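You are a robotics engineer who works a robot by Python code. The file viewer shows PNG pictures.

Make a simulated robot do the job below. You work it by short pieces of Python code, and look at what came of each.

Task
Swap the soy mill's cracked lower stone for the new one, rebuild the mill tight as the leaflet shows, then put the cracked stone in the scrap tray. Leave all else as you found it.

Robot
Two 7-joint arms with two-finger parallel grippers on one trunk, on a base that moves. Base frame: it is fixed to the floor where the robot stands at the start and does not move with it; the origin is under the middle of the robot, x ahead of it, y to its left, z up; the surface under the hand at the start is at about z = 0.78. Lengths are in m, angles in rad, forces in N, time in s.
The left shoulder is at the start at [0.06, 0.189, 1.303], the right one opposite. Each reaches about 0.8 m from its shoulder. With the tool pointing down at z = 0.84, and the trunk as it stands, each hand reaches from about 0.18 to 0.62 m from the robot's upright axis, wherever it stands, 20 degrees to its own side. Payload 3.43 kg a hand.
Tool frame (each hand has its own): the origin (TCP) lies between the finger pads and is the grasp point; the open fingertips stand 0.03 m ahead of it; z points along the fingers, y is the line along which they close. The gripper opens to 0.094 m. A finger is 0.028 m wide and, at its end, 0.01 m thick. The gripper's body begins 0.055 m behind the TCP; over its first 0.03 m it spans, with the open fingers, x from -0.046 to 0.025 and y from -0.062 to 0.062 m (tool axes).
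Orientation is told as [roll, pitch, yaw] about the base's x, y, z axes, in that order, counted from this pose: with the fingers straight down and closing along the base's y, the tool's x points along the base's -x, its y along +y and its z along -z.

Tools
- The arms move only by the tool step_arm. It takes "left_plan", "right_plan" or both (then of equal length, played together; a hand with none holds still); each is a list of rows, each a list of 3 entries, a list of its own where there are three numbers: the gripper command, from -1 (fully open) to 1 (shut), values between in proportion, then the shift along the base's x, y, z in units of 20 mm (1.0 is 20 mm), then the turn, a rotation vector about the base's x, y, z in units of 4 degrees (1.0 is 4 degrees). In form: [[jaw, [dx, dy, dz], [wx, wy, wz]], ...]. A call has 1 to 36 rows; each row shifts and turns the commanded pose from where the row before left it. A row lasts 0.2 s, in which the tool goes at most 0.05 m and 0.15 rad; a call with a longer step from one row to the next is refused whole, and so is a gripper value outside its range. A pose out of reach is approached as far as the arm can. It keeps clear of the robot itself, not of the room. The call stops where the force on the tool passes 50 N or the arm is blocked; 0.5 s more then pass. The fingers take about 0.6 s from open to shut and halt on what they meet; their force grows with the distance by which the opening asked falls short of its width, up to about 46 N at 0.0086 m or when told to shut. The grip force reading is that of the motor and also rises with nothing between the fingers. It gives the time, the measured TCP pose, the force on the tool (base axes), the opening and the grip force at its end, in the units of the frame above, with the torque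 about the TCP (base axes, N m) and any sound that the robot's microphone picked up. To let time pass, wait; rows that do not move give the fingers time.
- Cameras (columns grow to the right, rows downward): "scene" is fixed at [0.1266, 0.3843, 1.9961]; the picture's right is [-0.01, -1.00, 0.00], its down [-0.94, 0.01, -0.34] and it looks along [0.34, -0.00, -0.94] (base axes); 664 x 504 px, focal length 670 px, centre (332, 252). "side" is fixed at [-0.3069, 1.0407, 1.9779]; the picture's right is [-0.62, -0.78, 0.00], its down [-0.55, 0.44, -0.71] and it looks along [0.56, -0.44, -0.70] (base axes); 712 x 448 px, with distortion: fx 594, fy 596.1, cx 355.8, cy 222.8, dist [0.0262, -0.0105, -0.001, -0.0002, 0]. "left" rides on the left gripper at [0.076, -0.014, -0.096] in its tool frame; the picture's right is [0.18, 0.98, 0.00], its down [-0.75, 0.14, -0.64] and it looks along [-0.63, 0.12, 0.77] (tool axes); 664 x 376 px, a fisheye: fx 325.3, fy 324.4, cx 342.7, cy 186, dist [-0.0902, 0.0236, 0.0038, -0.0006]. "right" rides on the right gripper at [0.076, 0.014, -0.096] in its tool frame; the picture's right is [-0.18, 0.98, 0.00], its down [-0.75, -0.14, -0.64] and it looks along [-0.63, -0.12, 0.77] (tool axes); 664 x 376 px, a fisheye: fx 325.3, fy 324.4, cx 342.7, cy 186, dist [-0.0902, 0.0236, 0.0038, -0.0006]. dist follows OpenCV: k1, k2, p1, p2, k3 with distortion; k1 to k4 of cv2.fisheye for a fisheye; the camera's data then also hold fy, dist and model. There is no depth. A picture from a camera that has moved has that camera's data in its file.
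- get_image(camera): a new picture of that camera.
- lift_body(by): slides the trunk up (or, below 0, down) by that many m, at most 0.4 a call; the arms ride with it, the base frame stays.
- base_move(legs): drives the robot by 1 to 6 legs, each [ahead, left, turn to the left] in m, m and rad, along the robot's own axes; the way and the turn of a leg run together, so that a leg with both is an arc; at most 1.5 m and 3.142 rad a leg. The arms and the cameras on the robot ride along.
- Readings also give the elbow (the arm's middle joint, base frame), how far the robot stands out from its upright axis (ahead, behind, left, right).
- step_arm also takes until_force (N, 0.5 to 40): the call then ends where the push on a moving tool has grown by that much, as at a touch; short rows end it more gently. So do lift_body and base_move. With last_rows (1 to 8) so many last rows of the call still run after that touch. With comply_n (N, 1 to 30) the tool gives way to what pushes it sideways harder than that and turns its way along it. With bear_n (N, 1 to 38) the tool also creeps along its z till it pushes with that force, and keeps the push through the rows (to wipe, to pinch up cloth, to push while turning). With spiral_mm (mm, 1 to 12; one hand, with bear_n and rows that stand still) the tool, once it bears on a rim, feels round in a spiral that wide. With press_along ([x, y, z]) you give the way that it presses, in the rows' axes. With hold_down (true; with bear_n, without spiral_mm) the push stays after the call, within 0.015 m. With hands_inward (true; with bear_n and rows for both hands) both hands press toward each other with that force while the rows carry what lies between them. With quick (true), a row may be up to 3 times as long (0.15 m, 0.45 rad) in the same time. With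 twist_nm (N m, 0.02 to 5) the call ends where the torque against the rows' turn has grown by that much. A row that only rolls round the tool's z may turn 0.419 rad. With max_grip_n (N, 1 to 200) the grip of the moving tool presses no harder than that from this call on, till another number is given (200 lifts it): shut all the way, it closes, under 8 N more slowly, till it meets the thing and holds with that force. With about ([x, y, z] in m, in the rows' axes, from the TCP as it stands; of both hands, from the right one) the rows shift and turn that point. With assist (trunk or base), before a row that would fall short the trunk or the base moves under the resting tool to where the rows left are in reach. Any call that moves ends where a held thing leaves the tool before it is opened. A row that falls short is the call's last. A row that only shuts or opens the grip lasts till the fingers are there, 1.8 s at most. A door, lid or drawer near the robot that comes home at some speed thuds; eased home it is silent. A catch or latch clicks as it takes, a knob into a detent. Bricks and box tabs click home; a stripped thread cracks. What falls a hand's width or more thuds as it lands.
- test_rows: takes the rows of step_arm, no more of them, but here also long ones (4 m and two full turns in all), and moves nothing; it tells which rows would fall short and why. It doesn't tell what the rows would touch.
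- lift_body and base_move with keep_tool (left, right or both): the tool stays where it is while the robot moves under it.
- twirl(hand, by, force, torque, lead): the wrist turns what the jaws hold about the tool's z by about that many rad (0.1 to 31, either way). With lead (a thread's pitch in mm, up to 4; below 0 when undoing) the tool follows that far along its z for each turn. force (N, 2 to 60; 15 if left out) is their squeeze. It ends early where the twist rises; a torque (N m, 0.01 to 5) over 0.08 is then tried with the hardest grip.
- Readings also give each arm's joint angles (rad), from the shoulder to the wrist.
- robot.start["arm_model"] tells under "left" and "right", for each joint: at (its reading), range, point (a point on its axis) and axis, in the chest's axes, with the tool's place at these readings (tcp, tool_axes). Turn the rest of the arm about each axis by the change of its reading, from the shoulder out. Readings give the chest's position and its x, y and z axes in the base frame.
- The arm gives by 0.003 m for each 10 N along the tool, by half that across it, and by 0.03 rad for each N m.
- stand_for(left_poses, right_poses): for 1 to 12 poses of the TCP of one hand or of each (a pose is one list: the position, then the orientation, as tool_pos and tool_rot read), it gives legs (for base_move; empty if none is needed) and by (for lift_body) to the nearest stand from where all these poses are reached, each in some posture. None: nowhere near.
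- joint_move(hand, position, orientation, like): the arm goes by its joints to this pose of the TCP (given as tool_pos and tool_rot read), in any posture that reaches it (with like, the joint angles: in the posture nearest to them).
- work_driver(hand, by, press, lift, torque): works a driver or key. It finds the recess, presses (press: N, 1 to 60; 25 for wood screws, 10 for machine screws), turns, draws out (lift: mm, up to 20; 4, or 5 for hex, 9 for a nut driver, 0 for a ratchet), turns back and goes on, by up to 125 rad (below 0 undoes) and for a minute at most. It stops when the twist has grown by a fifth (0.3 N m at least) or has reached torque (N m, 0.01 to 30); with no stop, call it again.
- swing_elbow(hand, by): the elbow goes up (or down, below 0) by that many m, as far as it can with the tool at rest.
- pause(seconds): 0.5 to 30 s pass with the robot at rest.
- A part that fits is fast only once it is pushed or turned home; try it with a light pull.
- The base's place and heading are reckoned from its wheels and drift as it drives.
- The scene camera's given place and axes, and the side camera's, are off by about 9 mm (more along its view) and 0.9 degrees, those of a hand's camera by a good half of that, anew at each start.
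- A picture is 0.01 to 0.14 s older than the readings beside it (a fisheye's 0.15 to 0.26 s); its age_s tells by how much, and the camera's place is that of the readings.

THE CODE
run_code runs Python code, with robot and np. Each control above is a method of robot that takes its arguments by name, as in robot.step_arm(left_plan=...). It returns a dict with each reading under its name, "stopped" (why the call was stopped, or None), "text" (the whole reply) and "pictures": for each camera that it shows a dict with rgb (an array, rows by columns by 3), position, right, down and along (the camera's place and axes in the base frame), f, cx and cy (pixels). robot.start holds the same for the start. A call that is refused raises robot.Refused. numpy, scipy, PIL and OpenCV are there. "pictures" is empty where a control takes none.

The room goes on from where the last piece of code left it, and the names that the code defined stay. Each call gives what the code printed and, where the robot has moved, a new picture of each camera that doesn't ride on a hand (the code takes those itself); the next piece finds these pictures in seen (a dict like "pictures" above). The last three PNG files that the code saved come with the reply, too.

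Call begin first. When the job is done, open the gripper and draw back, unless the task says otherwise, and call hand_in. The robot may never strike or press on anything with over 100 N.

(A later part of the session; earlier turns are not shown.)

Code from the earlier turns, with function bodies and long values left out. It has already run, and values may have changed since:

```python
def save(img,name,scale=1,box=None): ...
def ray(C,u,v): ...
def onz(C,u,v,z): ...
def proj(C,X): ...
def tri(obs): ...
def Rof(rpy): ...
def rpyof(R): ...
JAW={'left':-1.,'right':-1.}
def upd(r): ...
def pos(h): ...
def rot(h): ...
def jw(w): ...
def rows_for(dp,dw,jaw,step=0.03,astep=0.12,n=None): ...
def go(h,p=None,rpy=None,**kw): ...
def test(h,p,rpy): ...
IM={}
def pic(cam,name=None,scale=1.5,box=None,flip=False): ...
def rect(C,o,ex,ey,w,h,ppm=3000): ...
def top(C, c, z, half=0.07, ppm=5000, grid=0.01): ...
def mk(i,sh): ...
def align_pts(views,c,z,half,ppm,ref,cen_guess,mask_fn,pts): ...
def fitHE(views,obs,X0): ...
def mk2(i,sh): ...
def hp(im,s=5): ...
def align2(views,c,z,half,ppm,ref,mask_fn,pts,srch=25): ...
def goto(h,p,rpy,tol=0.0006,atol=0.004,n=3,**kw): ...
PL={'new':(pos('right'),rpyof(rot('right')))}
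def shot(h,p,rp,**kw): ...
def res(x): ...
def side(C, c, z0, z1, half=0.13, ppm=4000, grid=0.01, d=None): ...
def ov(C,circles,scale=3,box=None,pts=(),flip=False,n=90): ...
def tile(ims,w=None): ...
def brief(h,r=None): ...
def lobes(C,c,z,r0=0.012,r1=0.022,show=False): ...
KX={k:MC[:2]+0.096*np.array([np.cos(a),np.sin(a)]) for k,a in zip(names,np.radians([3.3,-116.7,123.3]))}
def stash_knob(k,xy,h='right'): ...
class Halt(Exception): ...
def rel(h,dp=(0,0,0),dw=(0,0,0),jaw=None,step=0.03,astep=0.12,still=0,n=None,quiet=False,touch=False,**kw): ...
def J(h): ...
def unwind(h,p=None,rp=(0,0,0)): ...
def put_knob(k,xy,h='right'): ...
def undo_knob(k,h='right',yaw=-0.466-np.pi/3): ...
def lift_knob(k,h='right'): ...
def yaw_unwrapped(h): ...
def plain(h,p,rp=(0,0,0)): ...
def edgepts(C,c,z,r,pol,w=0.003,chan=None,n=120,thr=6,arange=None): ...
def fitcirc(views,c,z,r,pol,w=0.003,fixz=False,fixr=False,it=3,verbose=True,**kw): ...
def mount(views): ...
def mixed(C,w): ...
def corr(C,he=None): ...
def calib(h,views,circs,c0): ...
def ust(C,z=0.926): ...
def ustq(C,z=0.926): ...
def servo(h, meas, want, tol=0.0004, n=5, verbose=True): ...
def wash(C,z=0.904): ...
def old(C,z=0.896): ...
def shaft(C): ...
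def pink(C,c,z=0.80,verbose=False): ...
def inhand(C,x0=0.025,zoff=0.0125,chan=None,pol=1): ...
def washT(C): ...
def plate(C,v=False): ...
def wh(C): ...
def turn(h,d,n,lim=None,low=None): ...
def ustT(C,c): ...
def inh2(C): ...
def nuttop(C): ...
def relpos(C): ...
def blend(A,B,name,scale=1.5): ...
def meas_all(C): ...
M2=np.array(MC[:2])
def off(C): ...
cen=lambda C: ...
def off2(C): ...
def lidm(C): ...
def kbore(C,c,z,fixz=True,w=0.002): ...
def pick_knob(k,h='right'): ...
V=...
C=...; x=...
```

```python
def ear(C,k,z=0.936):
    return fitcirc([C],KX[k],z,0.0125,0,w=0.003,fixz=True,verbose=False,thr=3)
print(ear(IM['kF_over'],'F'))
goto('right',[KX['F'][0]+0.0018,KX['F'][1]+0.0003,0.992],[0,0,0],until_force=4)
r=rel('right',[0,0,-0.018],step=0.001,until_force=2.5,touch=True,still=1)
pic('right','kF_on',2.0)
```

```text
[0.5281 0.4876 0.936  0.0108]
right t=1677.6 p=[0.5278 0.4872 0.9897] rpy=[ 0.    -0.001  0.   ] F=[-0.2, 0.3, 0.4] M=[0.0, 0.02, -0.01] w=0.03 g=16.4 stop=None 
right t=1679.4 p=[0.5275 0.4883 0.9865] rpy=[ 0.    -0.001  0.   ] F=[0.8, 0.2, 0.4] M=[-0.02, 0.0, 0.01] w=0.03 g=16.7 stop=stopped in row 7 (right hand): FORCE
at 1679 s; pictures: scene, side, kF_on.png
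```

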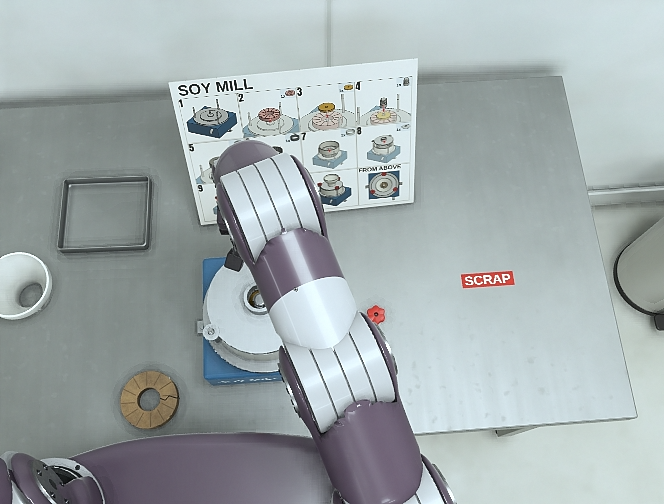

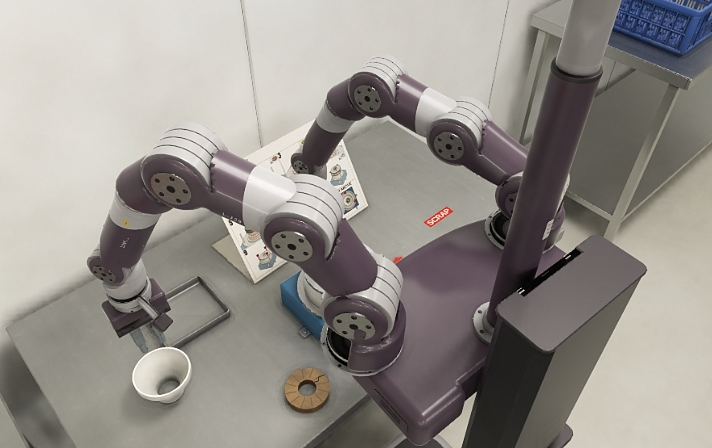

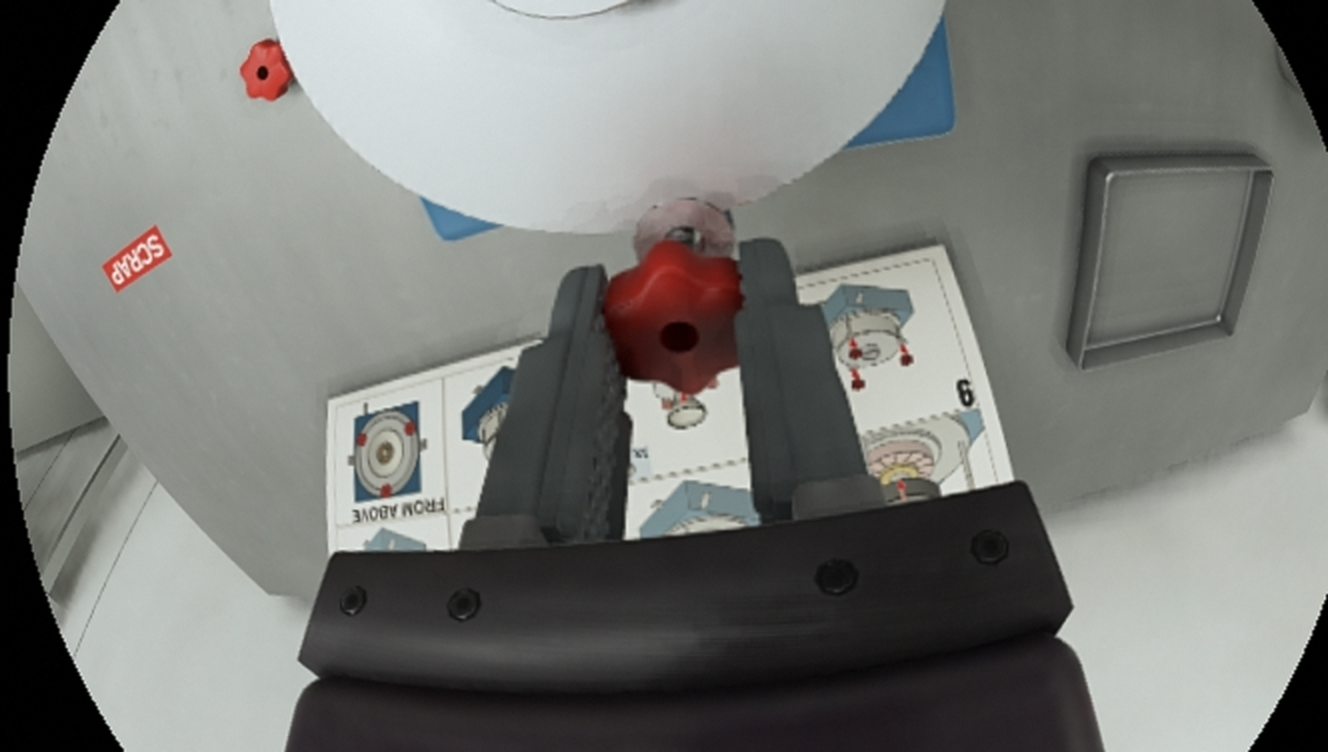

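```python
r=upd(robot.step_arm(right_plan=[[1,[0,0,0],[0,0,0]]]*5,bear_n=5,spiral_mm=2.5,max_grip_n=30));brief('right')
C=pic('right','kF_on',2.0);x=kbore(C,C['tp'][:2],C['tp'][2]-0.0115,w=0.003);print('in hand',x[:3]-C['tp'],x)
```

```text
right t=1685.3 p=[0.5255 0.4896 0.9748] rpy=[ 0.002  0.003 -0.002] F=[-0.2, 0.1, -0.8] M=[-0.05, 0.06, 0.01] w=0.0295 g=27.2 stop=stopped in row 5 (right hand): it sank and bears again, or is held from two sides; the commanded pose is now the measured one the right tool went since the first touch: [-0.0023, 0.0006, -0.012]
in hand [-0.0023  0.0002 -0.0115] [0.5232 0.4898 0.9633 0.0042]
at 1685 s; pictures: scene, side, kF_on.png
```

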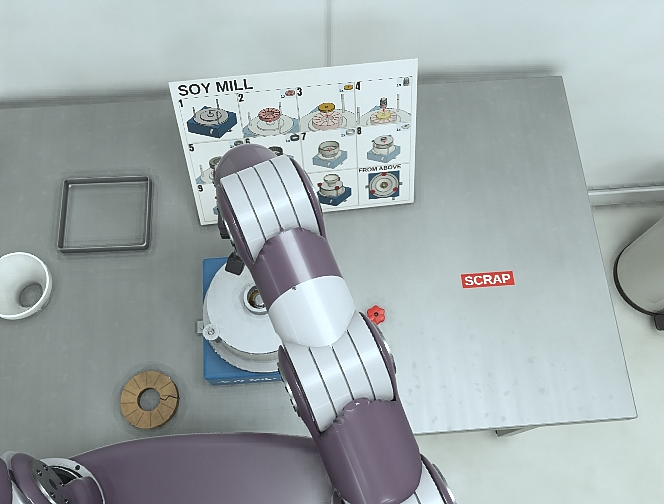

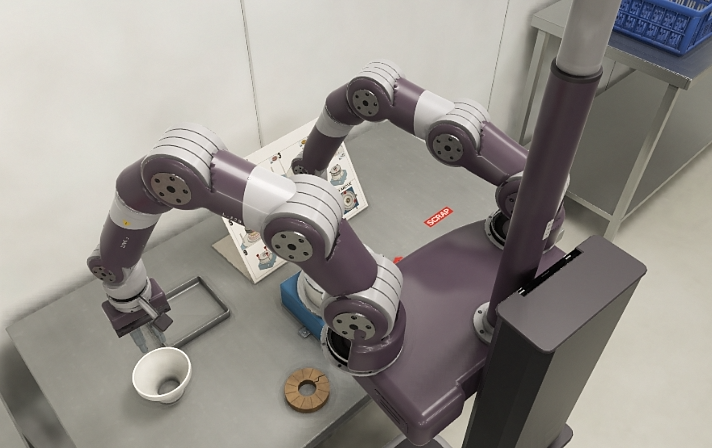

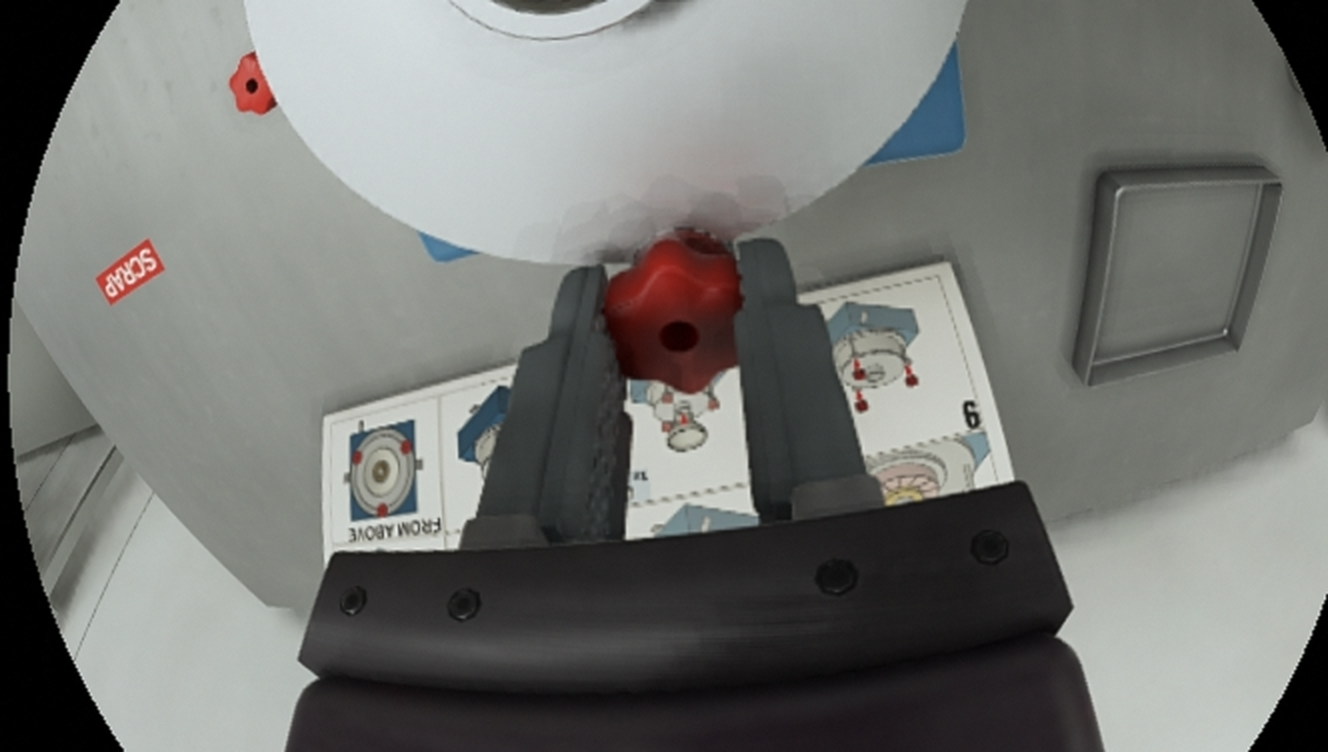

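```python
JAW['right']=1
rel('right',[0,0,-0.0005],[0,0,-1.047],astep=0.15,still=1,twist_nm=0.15)
rel('right',jaw=jw(0.046),still=3,quiet=True)
p=pos('right')
rel('right',[0,0,0],[0,0,3.1416],astep=0.35,still=1);print(J('right'),yaw_unwrapped('right'))
C=pic('right','kF_a',1.5);x=kbore(C,KX['F'],0.961,w=0.003);print(x,x[:2]-C['tp'][:2],lobes(C,x[:2],0.959))
```

```text
right t=1687.2 p=[0.5242 0.4882 0.9754] rpy=[ 0.001 -0.001 -1.051] F=[-1.5, -2.3, 3.2] M=[0.04, 0.2, 0.04] w=0.0295 g=26.2 stop=None 
right t=1690.9 p=[0.5253 0.4899 0.9729] rpy=[0.009 0.001 2.095] F=[-0.5, 0.4, 0.0] M=[-0.01, 0.04, 0.0] w=0.0455 g=0.1 stop=None 
[-0.405  1.096  0.093  1.471 -0.005  0.487 -1.684] 2.095
[0.5237 0.4899 0.961  0.0043] [-0.0016 -0.    ] (np.float64(0.07596214939947925), np.float64(0.01769861111111112), np.float64(0.0010212442985942799))
at 1691 s; pictures: scene, side, kF_a.png
```

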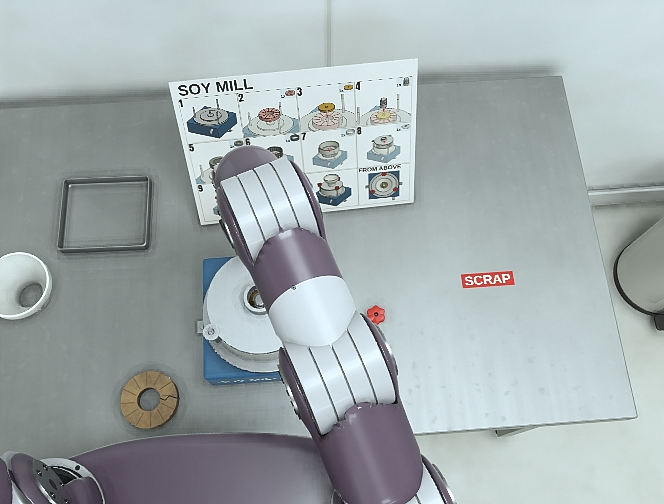

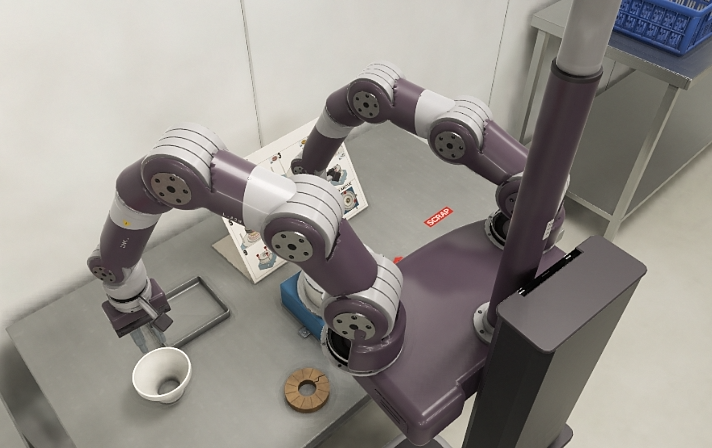

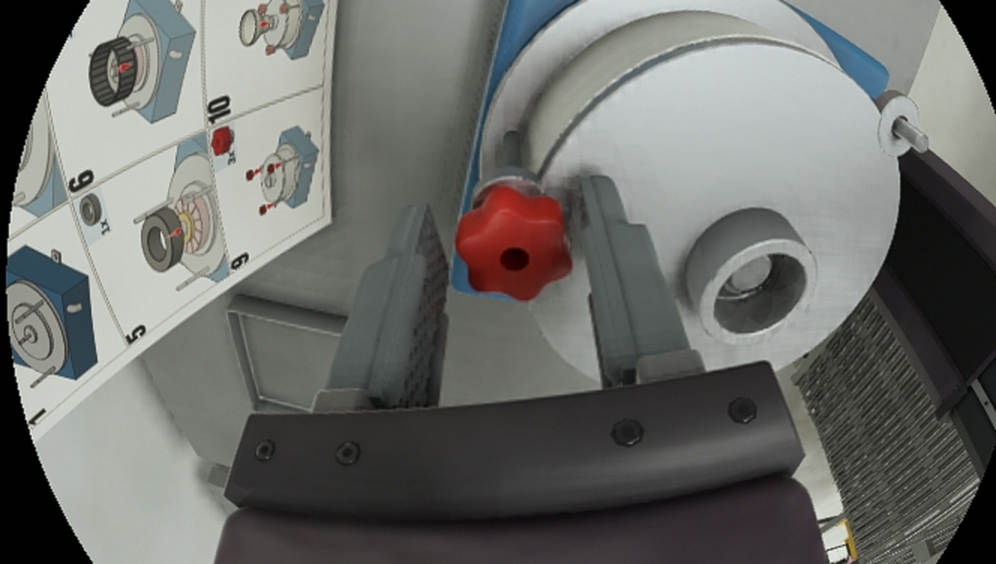

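```python
rel('right',[-0.001,-0.0003,0],still=2)
r=upd(robot.twirl(hand='right',by=12.57,force=15,lead=1.25));brief('right');print(J('right'),yaw_unwrapped('right'))
JAW['right']=jw(r['right_grip_width'])
C=pic('right','kF_a',1.5);x=kbore(C,KX['F'],0.958,w=0.003);print(x,x[:2]-C['tp'][:2],lobes(C,x[:2],0.956))
```

```text
right t=1691.6 p=[0.525  0.4897 0.9749] rpy=[0.008 0.003 2.087] F=[0.3, 0.7, 0.8] M=[0.03, -0.02, -0.04] w=0.0455 g=0.1 stop=None 
right t=1732.4 p=[0.5252 0.4891 0.9721] rpy=[-0.007  0.007 -1.068] F=[-0.3, -0.3, 0.9] M=[0.01, 0.01, -0.05] w=0.046 g=0.1 stop=None fingers rolled: 12.566 | strokes: 5
[-0.401  0.969  0.372  1.288  0.014  0.518  1.457] -1.068
[0.5253 0.4883 0.958  0.0043] [ 0.0001 -0.0008] (np.float64(0.028763051968731565), np.float64(0.017547222222222228), np.float64(0.001180985076779664))
at 1732 s; pictures: scene, side, kF_a.png
```

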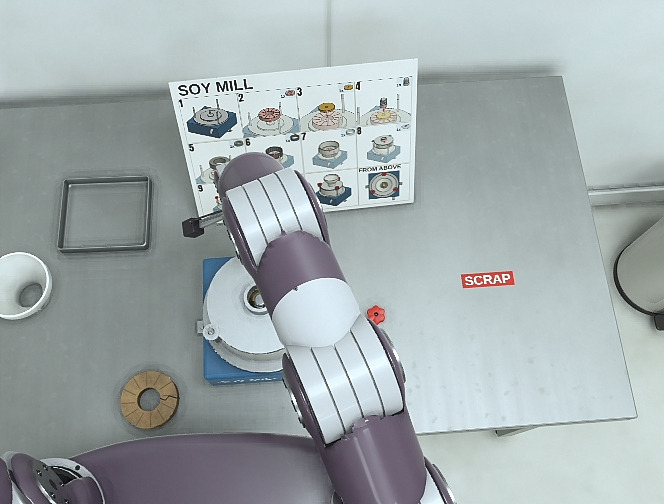

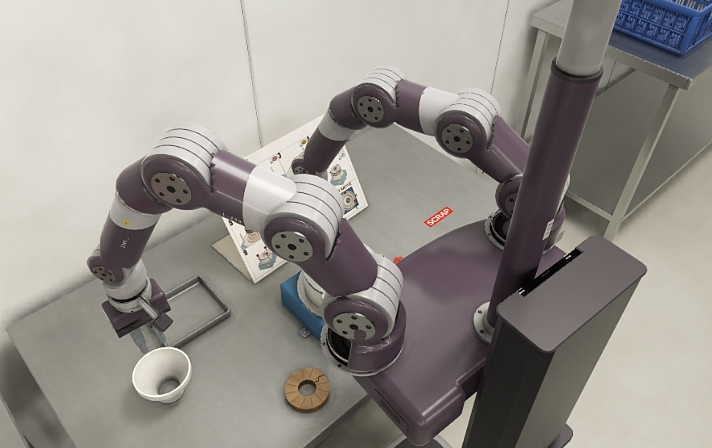

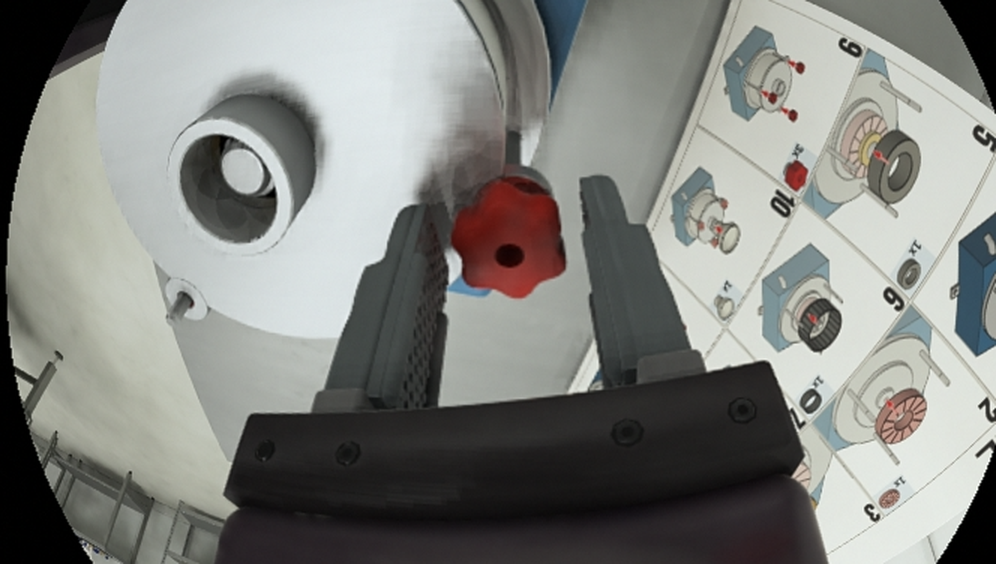

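```python
def kcen(k,zt=None,h='right'):
    f=lambda C:kbore(C,KX[k],(C['tp'][2]-0.014) if zt is None else zt,w=0.003)[:2]
    return servo(h,f,[0,0],tol=0.0006,n=3)
def stroke(k,lim,d=-0.2618,n=12,grip=25,y0=2.094,h='right'):
    rel(h,jaw=jw(0.046),still=3,quiet=True)
    C=pic(h);x=kbore(C,KX[k],C['tp'][2]-0.014,w=0.003);a=lobes(C,x[:2],C['tp'][2]-0.016)[0]
    y=a+np.round((y0-a)/(np.pi/3))*np.pi/3
    rel(h,[0,0,0],[0,0,y-yaw_unwrapped(h)],astep=0.35,still=1,quiet=True)
    kcen(k)
    rel(h,jaw=1,still=5,max_grip_n=grip)
    out=[]
    for i in range(n):
        r=rel(h,[0,0,d*0.00125/6.283],[0,0,d],astep=0.09,still=2,quiet=True,twist_nm=max(lim,0.1),touch=True)
        out.append((round(yaw_unwrapped(h),3),r[h+'_moment'][2],r[h+'_force'][2],r[h+'_grip_width'],r[h+'_tool_pos'][2]))
        ex=[l for l in r['text'].split('\n') if 'sound' in l or 'heard' in l]
        if ex: print(ex)
        if r['stopped'] or abs(r[h+'_moment'][2])>lim: break
    for o in out: print(o)
    return bool(r['stopped']) or abs(r[h+'_moment'][2])>lim
for i in range(3):
    if stroke('F',0.10): break
pic('right','kF_a',1.5)
```

```text
servo err [ 2.7 -2.9] z 0.9716
servo err [-2.9  4.3] z 0.9703
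servo err [-0.4  0.4] z 0.9711
right t=1739.7 p=[0.5243 0.4893 0.9714] rpy=[-0.005  0.008  2.139] F=[-0.4, -3.5, 2.8] M=[-0.03, -0.07, -0.02] w=0.0298 g=21.5 stop=None 
(np.float64(1.88), -0.01, 0.5, 0.0298, 0.9713)
(np.float64(1.616), -0.01, 0.0, 0.0298, 0.9712)
(np.float64(1.355), 0.02, -0.2, 0.0298, 0.9712)
(np.float64(1.093), 0.05, -0.2, 0.0298, 0.9711)
(np.float64(0.829), -0.06, 1.0, 0.0298, 0.9711)
(np.float64(0.566), 0.04, 0.3, 0.0298, 0.971)
(np.float64(0.313), 0.03, -0.5, 0.0298, 0.971)
(np.float64(0.046), 0.0, 0.1, 0.0298, 0.9709)
(np.float64(-0.213), 0.03, 0.3, 0.0298, 0.9709)
(np.float64(-0.476), -0.01, -0.3, 0.0298, 0.9708)
(np.float64(-0.737), 0.03, 0.2, 0.0298, 0.9707)
(np.float64(-1.005), 0.05, 0.0, 0.0298, 0.9704)
servo err [-0.3 -0.2] z 0.9719
right t=1759.5 p=[0.5245 0.4893 0.9719] rpy=[-0.005  0.002  2.2  ] F=[0.4, -1.1, 0.5] M=[0.01, -0.04, 0.0] w=0.0297 g=22.4 stop=None 
(np.float64(1.943), 0.01, -0.4, 0.0297, 0.9718)
(np.float64(1.681), 0.03, 0.1, 0.0297, 0.9718)
(np.float64(1.419), -0.02, 0.3, 0.0297, 0.9717)
(np.float64(1.155), 0.01, -2.1, 0.0297, 0.9717)
(np.float64(0.893), 0.01, -2.7, 0.0297, 0.971)
(np.float64(0.631), -0.01, -1.0, 0.0297, 0.971)
(np.float64(0.374), 0.03, -0.3, 0.0297, 0.9709)
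(np.float64(0.11), 0.07, 0.1, 0.0297, 0.9709)
(np.float64(-0.153), 0.09, -0.6, 0.0297, 0.9709)
(np.float64(-0.414), 0.09, -1.8, 0.0297, 0.9708)
(np.float64(-0.671), 0.11, -0.7, 0.0297, 0.9713)
at 1773 s; pictures: scene, side, kF_a.png
```

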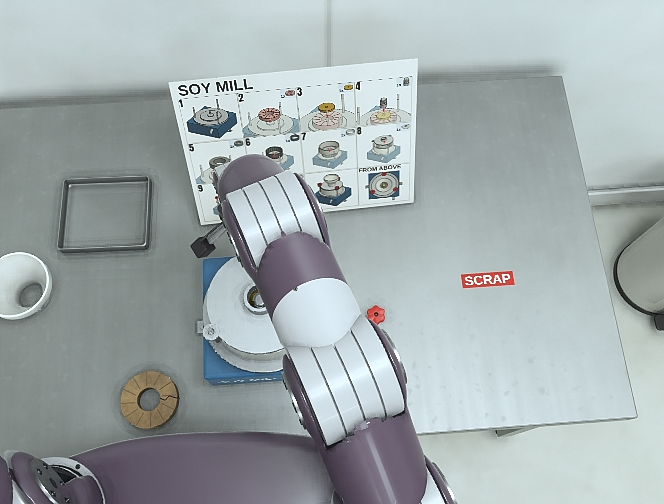

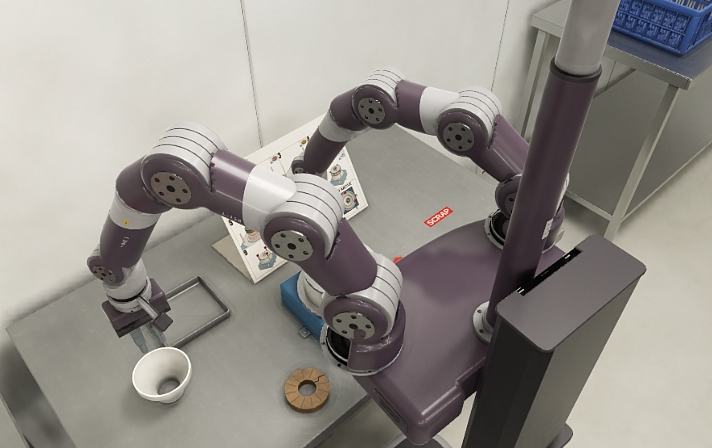

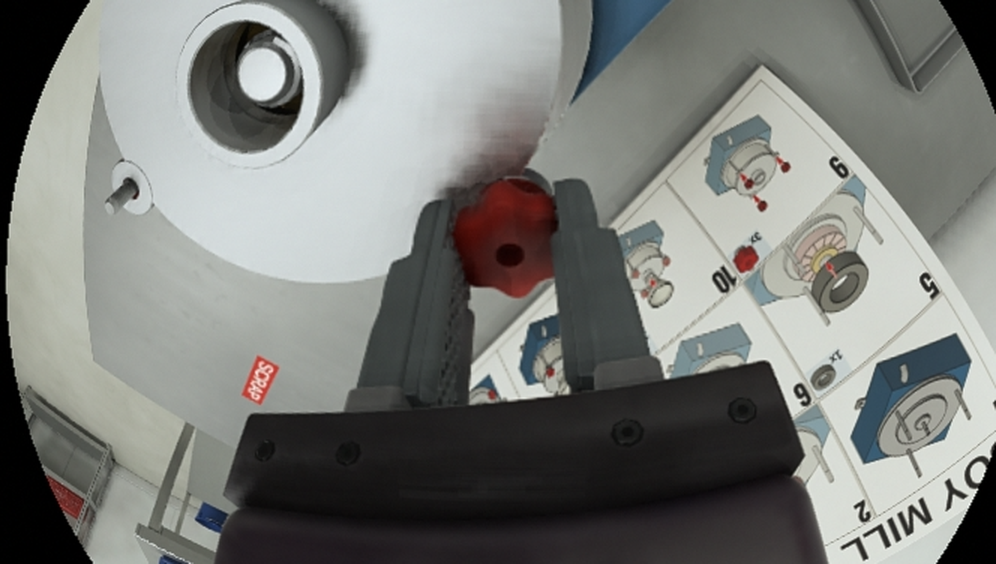

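```python
def leave(h='right'):
    rel(h,jaw=jw(0.046),still=3,quiet=True)
    rel(h,[0,0,0.05],step=0.01,quiet=True,until_force=6)
    rel(h,[0,0,0],[0,0,-yaw_unwrapped(h)],astep=0.3,quiet=True);print(J(h))
leave()
def pick_knob(k,h='right'):
    p=PL['k'+k][0].copy();p[2]=0.8145
    go(h,[p[0],p[1],1.02],[0,0,0],quiet=True)
    goto(h,p+[0,0,0.025],[0,0,0],jaw=jw(0.046),quiet=True)
    f=lambda C:kbore(C,p[:2],0.803,w=0.003)[:2]
    C=pic(h);x=f(C);print('knob at',x,lobes(C,x,0.801))
    goto(h,[x[0],x[1],0.8160],[0,0,0],until_force=4,step=0.01)
    C=pic(h);print('err',f(C)-C['tp'][:2],C['tp'][2])
    rel(h,jaw=1,still=6,max_grip_n=25)
    rel(h,[0,0,0.03],step=0.01,still=1,quiet=True)
    C=pic(h,'k'+k+'_hold2',1.5)
    zt=0.803+C['tp'][2]-ZG if False else C['tp'][2]-0.0135
    x=kbore(C,C['tp'][:2],zt,w=0.003);print('in hand',x[:3]-C['tp'],x[3])
    return x[:2]-C['tp'][:2]
def set_knob(k,o,h='right'):
    go(h,[*pos(h)[:2],1.02],[0,0,0],quiet=True)
    t=KX[k]+[-0.0004,0.0006]-o
    go(h,[*t,1.02],[0,0,0],quiet=True)
    goto(h,[*t,0.992],[0,0,0],until_force=4,step=0.015)
    r=rel(h,[0,0,-0.020],step=0.001,until_force=2.5,touch=True,still=1)
    if pos(h)[2]>0.979:
        r=upd(robot.step_arm(**{h+'_plan':[[1,[0,0,0],[0,0,0]]]*5},bear_n=5,spiral_mm=2.5,max_grip_n=30));brief(h)
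    pic(h,'k'+k+'_on',1.5)
o=pick_knob('R');set_knob('R',o)
```

```text
[-0.408  0.812  0.428  1.311 -0.01   0.6    0.415]
knob at [0.3301 0.2859] (np.float64(-0.003077678059323595), np.float64(0.01758750000000001), np.float64(0.0012477278388459826))
right t=1788.4 p=[0.3299 0.2868 0.817 ] rpy=[ 0.001  0.007 -0.011] F=[-0.4, -1.1, -0.3] M=[0.01, 0.04, 0.02] w=0.046 g=0.1 stop=None 
err [ 0.0009 -0.0028] 0.817
right t=1790.8 p=[0.3301 0.2872 0.8171] rpy=[ 0.     0.005 -0.008] F=[0.4, -0.9, 2.1] M=[-0.03, 0.01, -0.02] w=0.0296 g=22.5 stop=None 
in hand [ 0.0002 -0.     -0.0135] 0.004299126206318597
right t=1798.1 p=[0.3868 0.3958 0.9911] rpy=[0.    0.001 0.   ] F=[0.2, -0.3, 1.0] M=[0.0, 0.02, 0.02] w=0.0296 g=22.2 stop=None 
right t=1799.9 p=[0.3872 0.3972 0.9864] rpy=[0.    0.001 0.   ] F=[-0.4, 0.1, 0.1] M=[0.0, 0.03, -0.01] w=0.0296 g=22.3 stop=stopped in row 7 (right hand): FORCE 
right t=1804.4 p=[0.3874 0.3983 0.9744] rpy=[ 0.002 -0.005 -0.001] F=[0.5, -0.2, -1.0] M=[0.13, -0.04, -0.02] w=0.0294 g=27.6 stop=stopped in row 5 (right hand): it sank and bears again, or is held from two sides; the commanded pose is now the measured one the right tool went since the first touch: [0.0009, 0.0014, -0.0118]
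at 1804 s; pictures: scene, side, kR_hold2.png, kR_on.png
```

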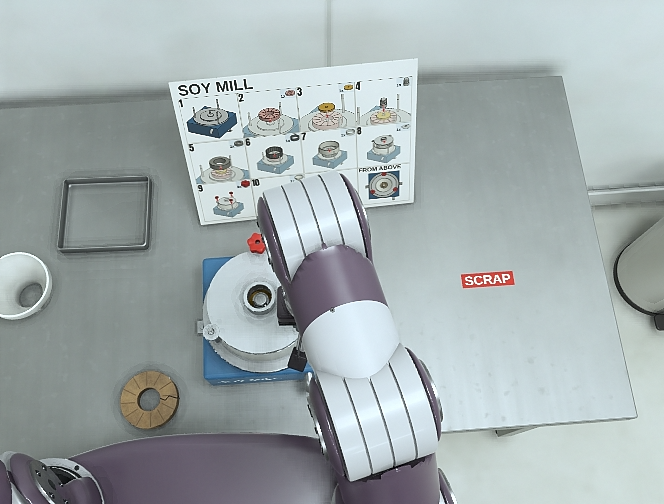

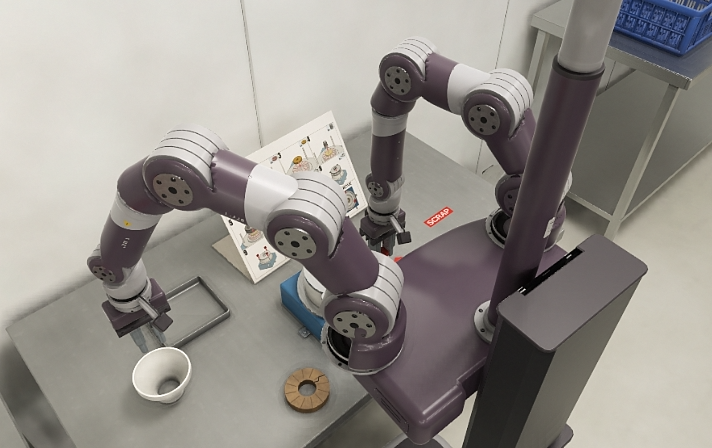

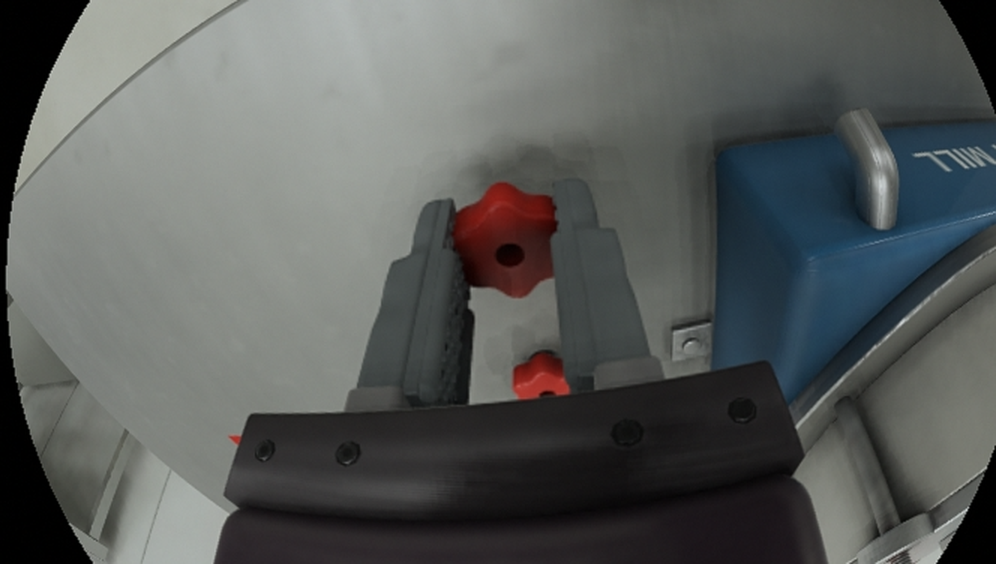

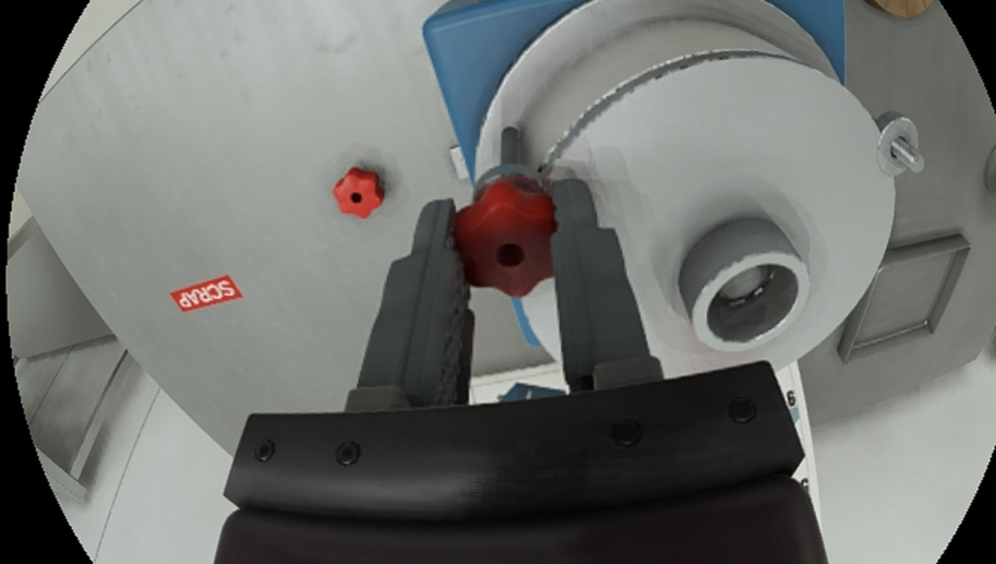

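```python
def kcen(k,zt=None,h='right',n=3):
    f=lambda C:kbore(C,KX[k],(C['tp'][2]-0.014) if zt is None else zt,w=0.003)[:2]
    for i in range(n):
        C=pic(h);e=f(C)-C['tp'][:2];print('err',(e*1000).round(1))
        if np.abs(e).max()<0.0008: break
        if np.abs(e).max()>0.006: raise Halt('far')
        rel(h,[0.7*e[0],0.7*e[1],0],still=2,quiet=True)
def run_down(k,h='right'):
    JAW[h]=1
    rel(h,[0,0,-0.0003],[0,0,-1.047],astep=0.15,still=1,twist_nm=0.15)
    rel(h,jaw=jw(0.046),still=3,quiet=True)
    rel(h,[0,0,0],[0,0,3.1416],astep=0.35,still=1,quiet=True);print(J(h),yaw_unwrapped(h))
    kcen(k)
    r=upd(robot.twirl(hand=h,by=15.71,force=15,lead=1.25));brief(h);print(J(h),yaw_unwrapped(h))
    JAW[h]=jw(r[h+'_grip_width'])
    C=pic(h,'k'+k+'_a',1.5);x=kbore(C,KX[k],C['tp'][2]-0.014,w=0.003);print(x,x[:2]-C['tp'][:2],lobes(C,x[:2],0.956))
run_down('R')
```

```text
right t=1806.3 p=[0.3872 0.3982 0.9742] rpy=[ 0.001 -0.004 -1.051] F=[-2.8, -1.2, -3.2] M=[0.05, -0.07, 0.03] w=0.0294 g=27.8 stop=None 
[-0.304  0.454  0.836  1.74   0.04   0.115 -1.833] 2.098
err [-0.9  0.7]
err [-0.6  0.4]
right t=1861.2 p=[0.3865 0.3992 0.9732] rpy=[-0.002  0.017 -1.079] F=[-0.4, -0.1, 0.1] M=[0.04, 0.0, 0.01] w=0.046 g=0.2 stop=None fingers rolled: 15.708 | strokes: 6
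[-0.298  0.654  0.51   1.96   0.663  0.026  0.716] -1.0789999999999997
[0.3875 0.3992 0.9592 0.0042] [ 0.001 -0.   ] (np.float64(-0.0327288047109538), np.float64(0.01735972222222223), np.float64(0.0013263174397130308))
at 1861 s; pictures: scene, side, kR_a.png
```

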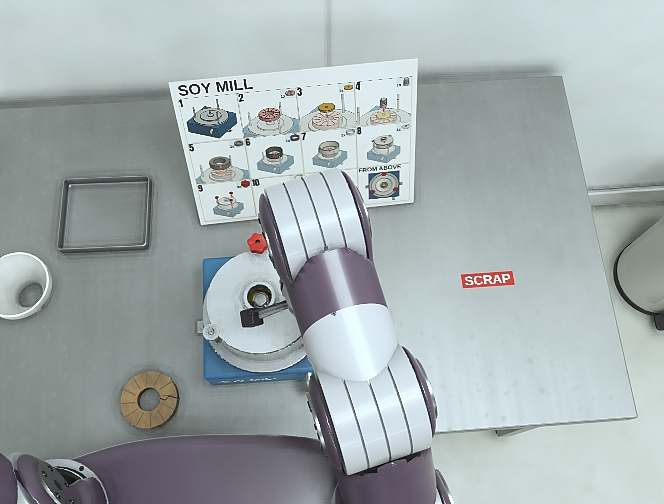

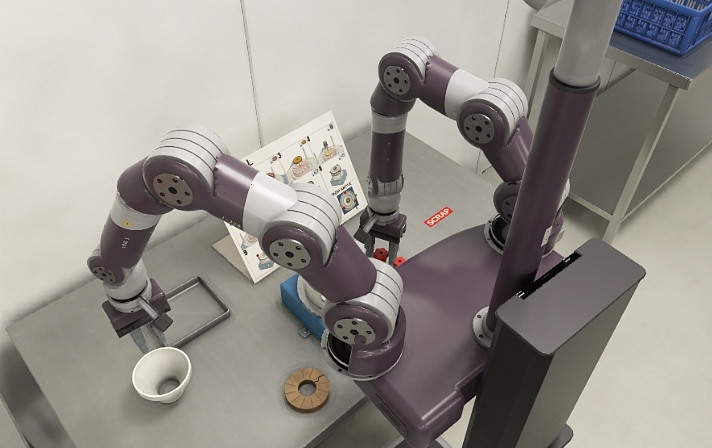

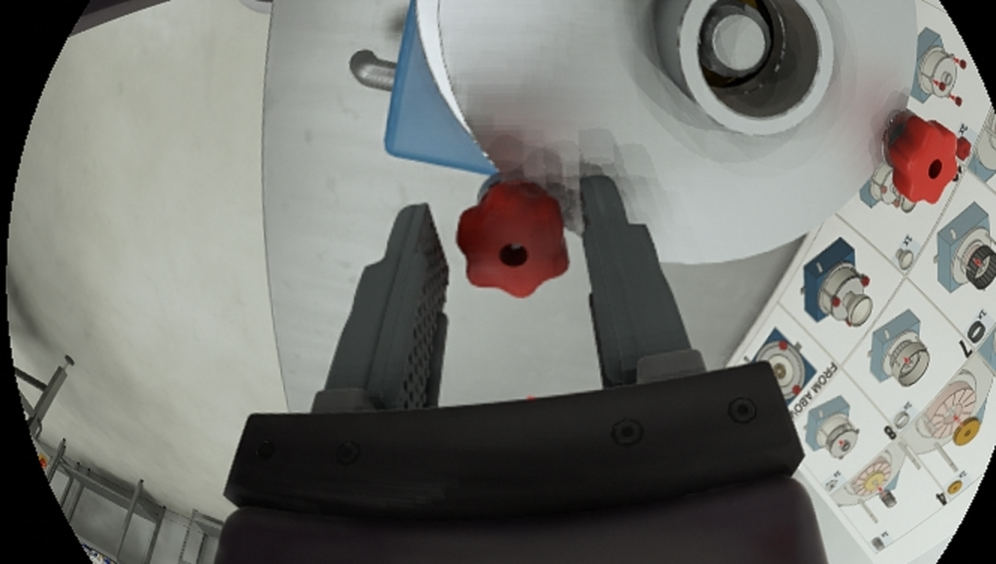

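```python
def over_knob(k,y0=2.094,h='right',z=0.9715):
    rel(h,jaw=jw(0.046),still=3,quiet=True)
    if pos(h)[2]<1.0: rel(h,[0,0,0.06],step=0.015,quiet=True,until_force=6)
    t=KX[k]+[-0.0003,0.0008]
    go(h,[*t,1.04],None,quiet=True)
    if abs(J(h)[4])>0.25:
        rel(h,[0,0,0],[0,0,-yaw_unwrapped(h)],astep=0.3,quiet=True);plain(h,[*t,1.04])
    rel(h,[0,0,0],[0,0,y0-yaw_unwrapped(h)],astep=0.35,quiet=True)
    goto(h,[*t,1.0],[0,0,y0],quiet=True)
    goto(h,[*t,z],[0,0,y0],until_force=4,step=0.01);print(J(h))
over_knob('R')
for i in range(3):
    if stroke('R',0.095): break
pic('right','kR_a',1.5);print(J('right'))
```

```text
right t=1873.8 p=[0.3854 0.3982 0.9714] rpy=[-0.001 -0.002  2.095] F=[0.4, 0.1, -0.5] M=[0.0, 0.02, 0.05] w=0.046 g=0.1 stop=None 
[-0.302  0.688  0.447  2.011 -0.546 -0.005 -1.244]
err [1.8 1.4]
err [0.9 0. ]
err [0.6 0.4]
right t=1878.7 p=[0.3874 0.3991 0.972 ] rpy=[ 0.    -0.006  2.074] F=[-3.9, -2.3, -0.7] M=[0.04, -0.08, 0.0] w=0.0296 g=21.5 stop=None 
(np.float64(1.81), 0.07, -0.7, 0.0296, 0.9719)
(np.float64(1.549), 0.05, -0.2, 0.0296, 0.9719)
(np.float64(1.287), 0.03, -0.3, 0.0296, 0.9718)
(np.float64(1.028), 0.04, -0.1, 0.0296, 0.9717)
(np.float64(0.766), 0.05, 0.6, 0.0296, 0.9717)
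(np.float64(0.504), 0.07, -0.2, 0.0296, 0.9716)
(np.float64(0.245), 0.05, -0.5, 0.0296, 0.9716)
(np.float64(-0.021), 0.08, -0.5, 0.0296, 0.9716)
(np.float64(-0.28), 0.11, -0.2, 0.0295, 0.9715)
[-0.309  0.719  0.38   2.046  0.571 -0.003  0.019]
at 1891 s; pictures: scene, side, kR_a.png
```

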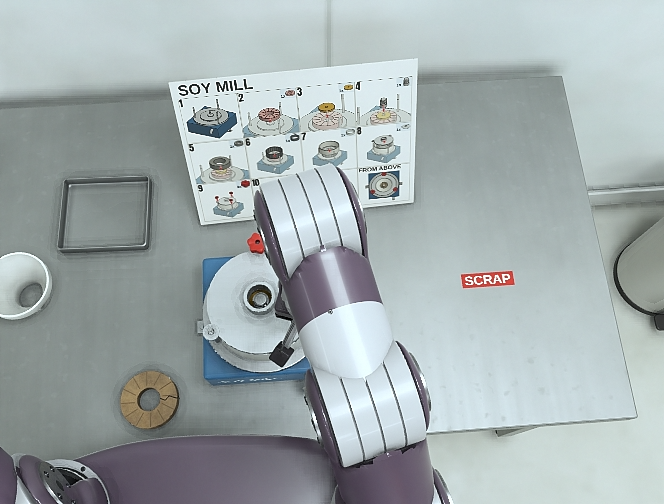

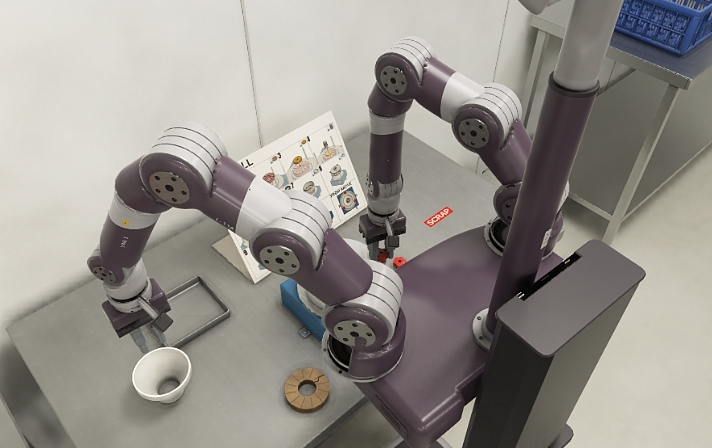

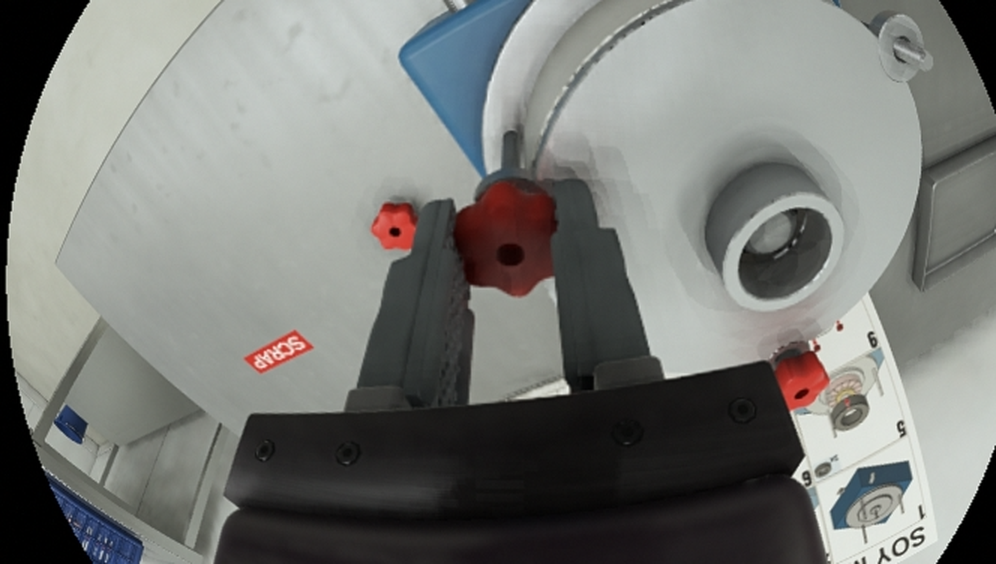

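```python
leave()
go('right',[0.4392,0.2843,1.03],[0,0,0],quiet=True)
if abs(J('right')[4])>0.25: plain('right',[0.4392,0.2843,1.03])
brief('left')
o=pick_knob('L');set_knob('L',o);print(J('right'))
```

```text
[-0.311  0.702  0.065  2.29  -0.049  0.086  0.368]
left t=1897.0 p=[0.4179 0.932  1.0805] rpy=[-0.006 -0.002 -0.007] F=[-1.0, -0.5, 0.7] M=[0.0, -0.01, 0.02] w=0.0237 g=0.2 stop=None 
knob at [0.4385 0.2848] (np.float64(0.011043360192509096), np.float64(0.017415277777777786), np.float64(0.0012600578001145447))
right t=1904.6 p=[0.438  0.2836 0.8159] rpy=[-0.002 -0.001 -0.001] F=[-0.8, 0.7, -0.7] M=[0.0, -0.01, -0.02] w=0.0455 g=0.0 stop=None 
err [-0.0002 -0.0004] 0.8159
right t=1907.0 p=[0.4385 0.2835 0.8159] rpy=[-0.003  0.003 -0.003] F=[0.4, 0.3, 0.6] M=[-0.01, 0.01, 0.02] w=0.0298 g=22.2 stop=None 
in hand [ 0.0011 -0.0001 -0.0135] 0.004309171637085968
right t=1915.7 p=[0.3769 0.5652 0.995 ] rpy=[-0.001  0.002  0.005] F=[0.2, -0.4, 0.1] M=[0.0, 0.0, 0.01] w=0.0298 g=23.0 stop=None 
right t=1918.1 p=[0.3767 0.5638 0.9872] rpy=[-0.001  0.002  0.004] F=[0.9, 0.8, -0.2] M=[0.01, -0.01, -0.03] w=0.0298 g=22.5 stop=stopped in row 10 (right hand): FORCE 
right t=1923.5 p=[0.3771 0.5616 0.9749] rpy=[ 0.    -0.001  0.004] F=[0.1, 0.5, -1.0] M=[0.0, -0.01, 0.02] w=0.0296 g=26.9 stop=stopped in row 5 (right hand): it sank and bears again, or is held from two sides; the commanded pose is now the measured one the right tool went since the first touch: [0.0003, -0.0025, -0.0119]
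[-0.749  0.764  0.48   1.655 -0.003  0.239  0.749]
at 1923 s; pictures: scene, side, kL_hold2.png, kL_on.png
```

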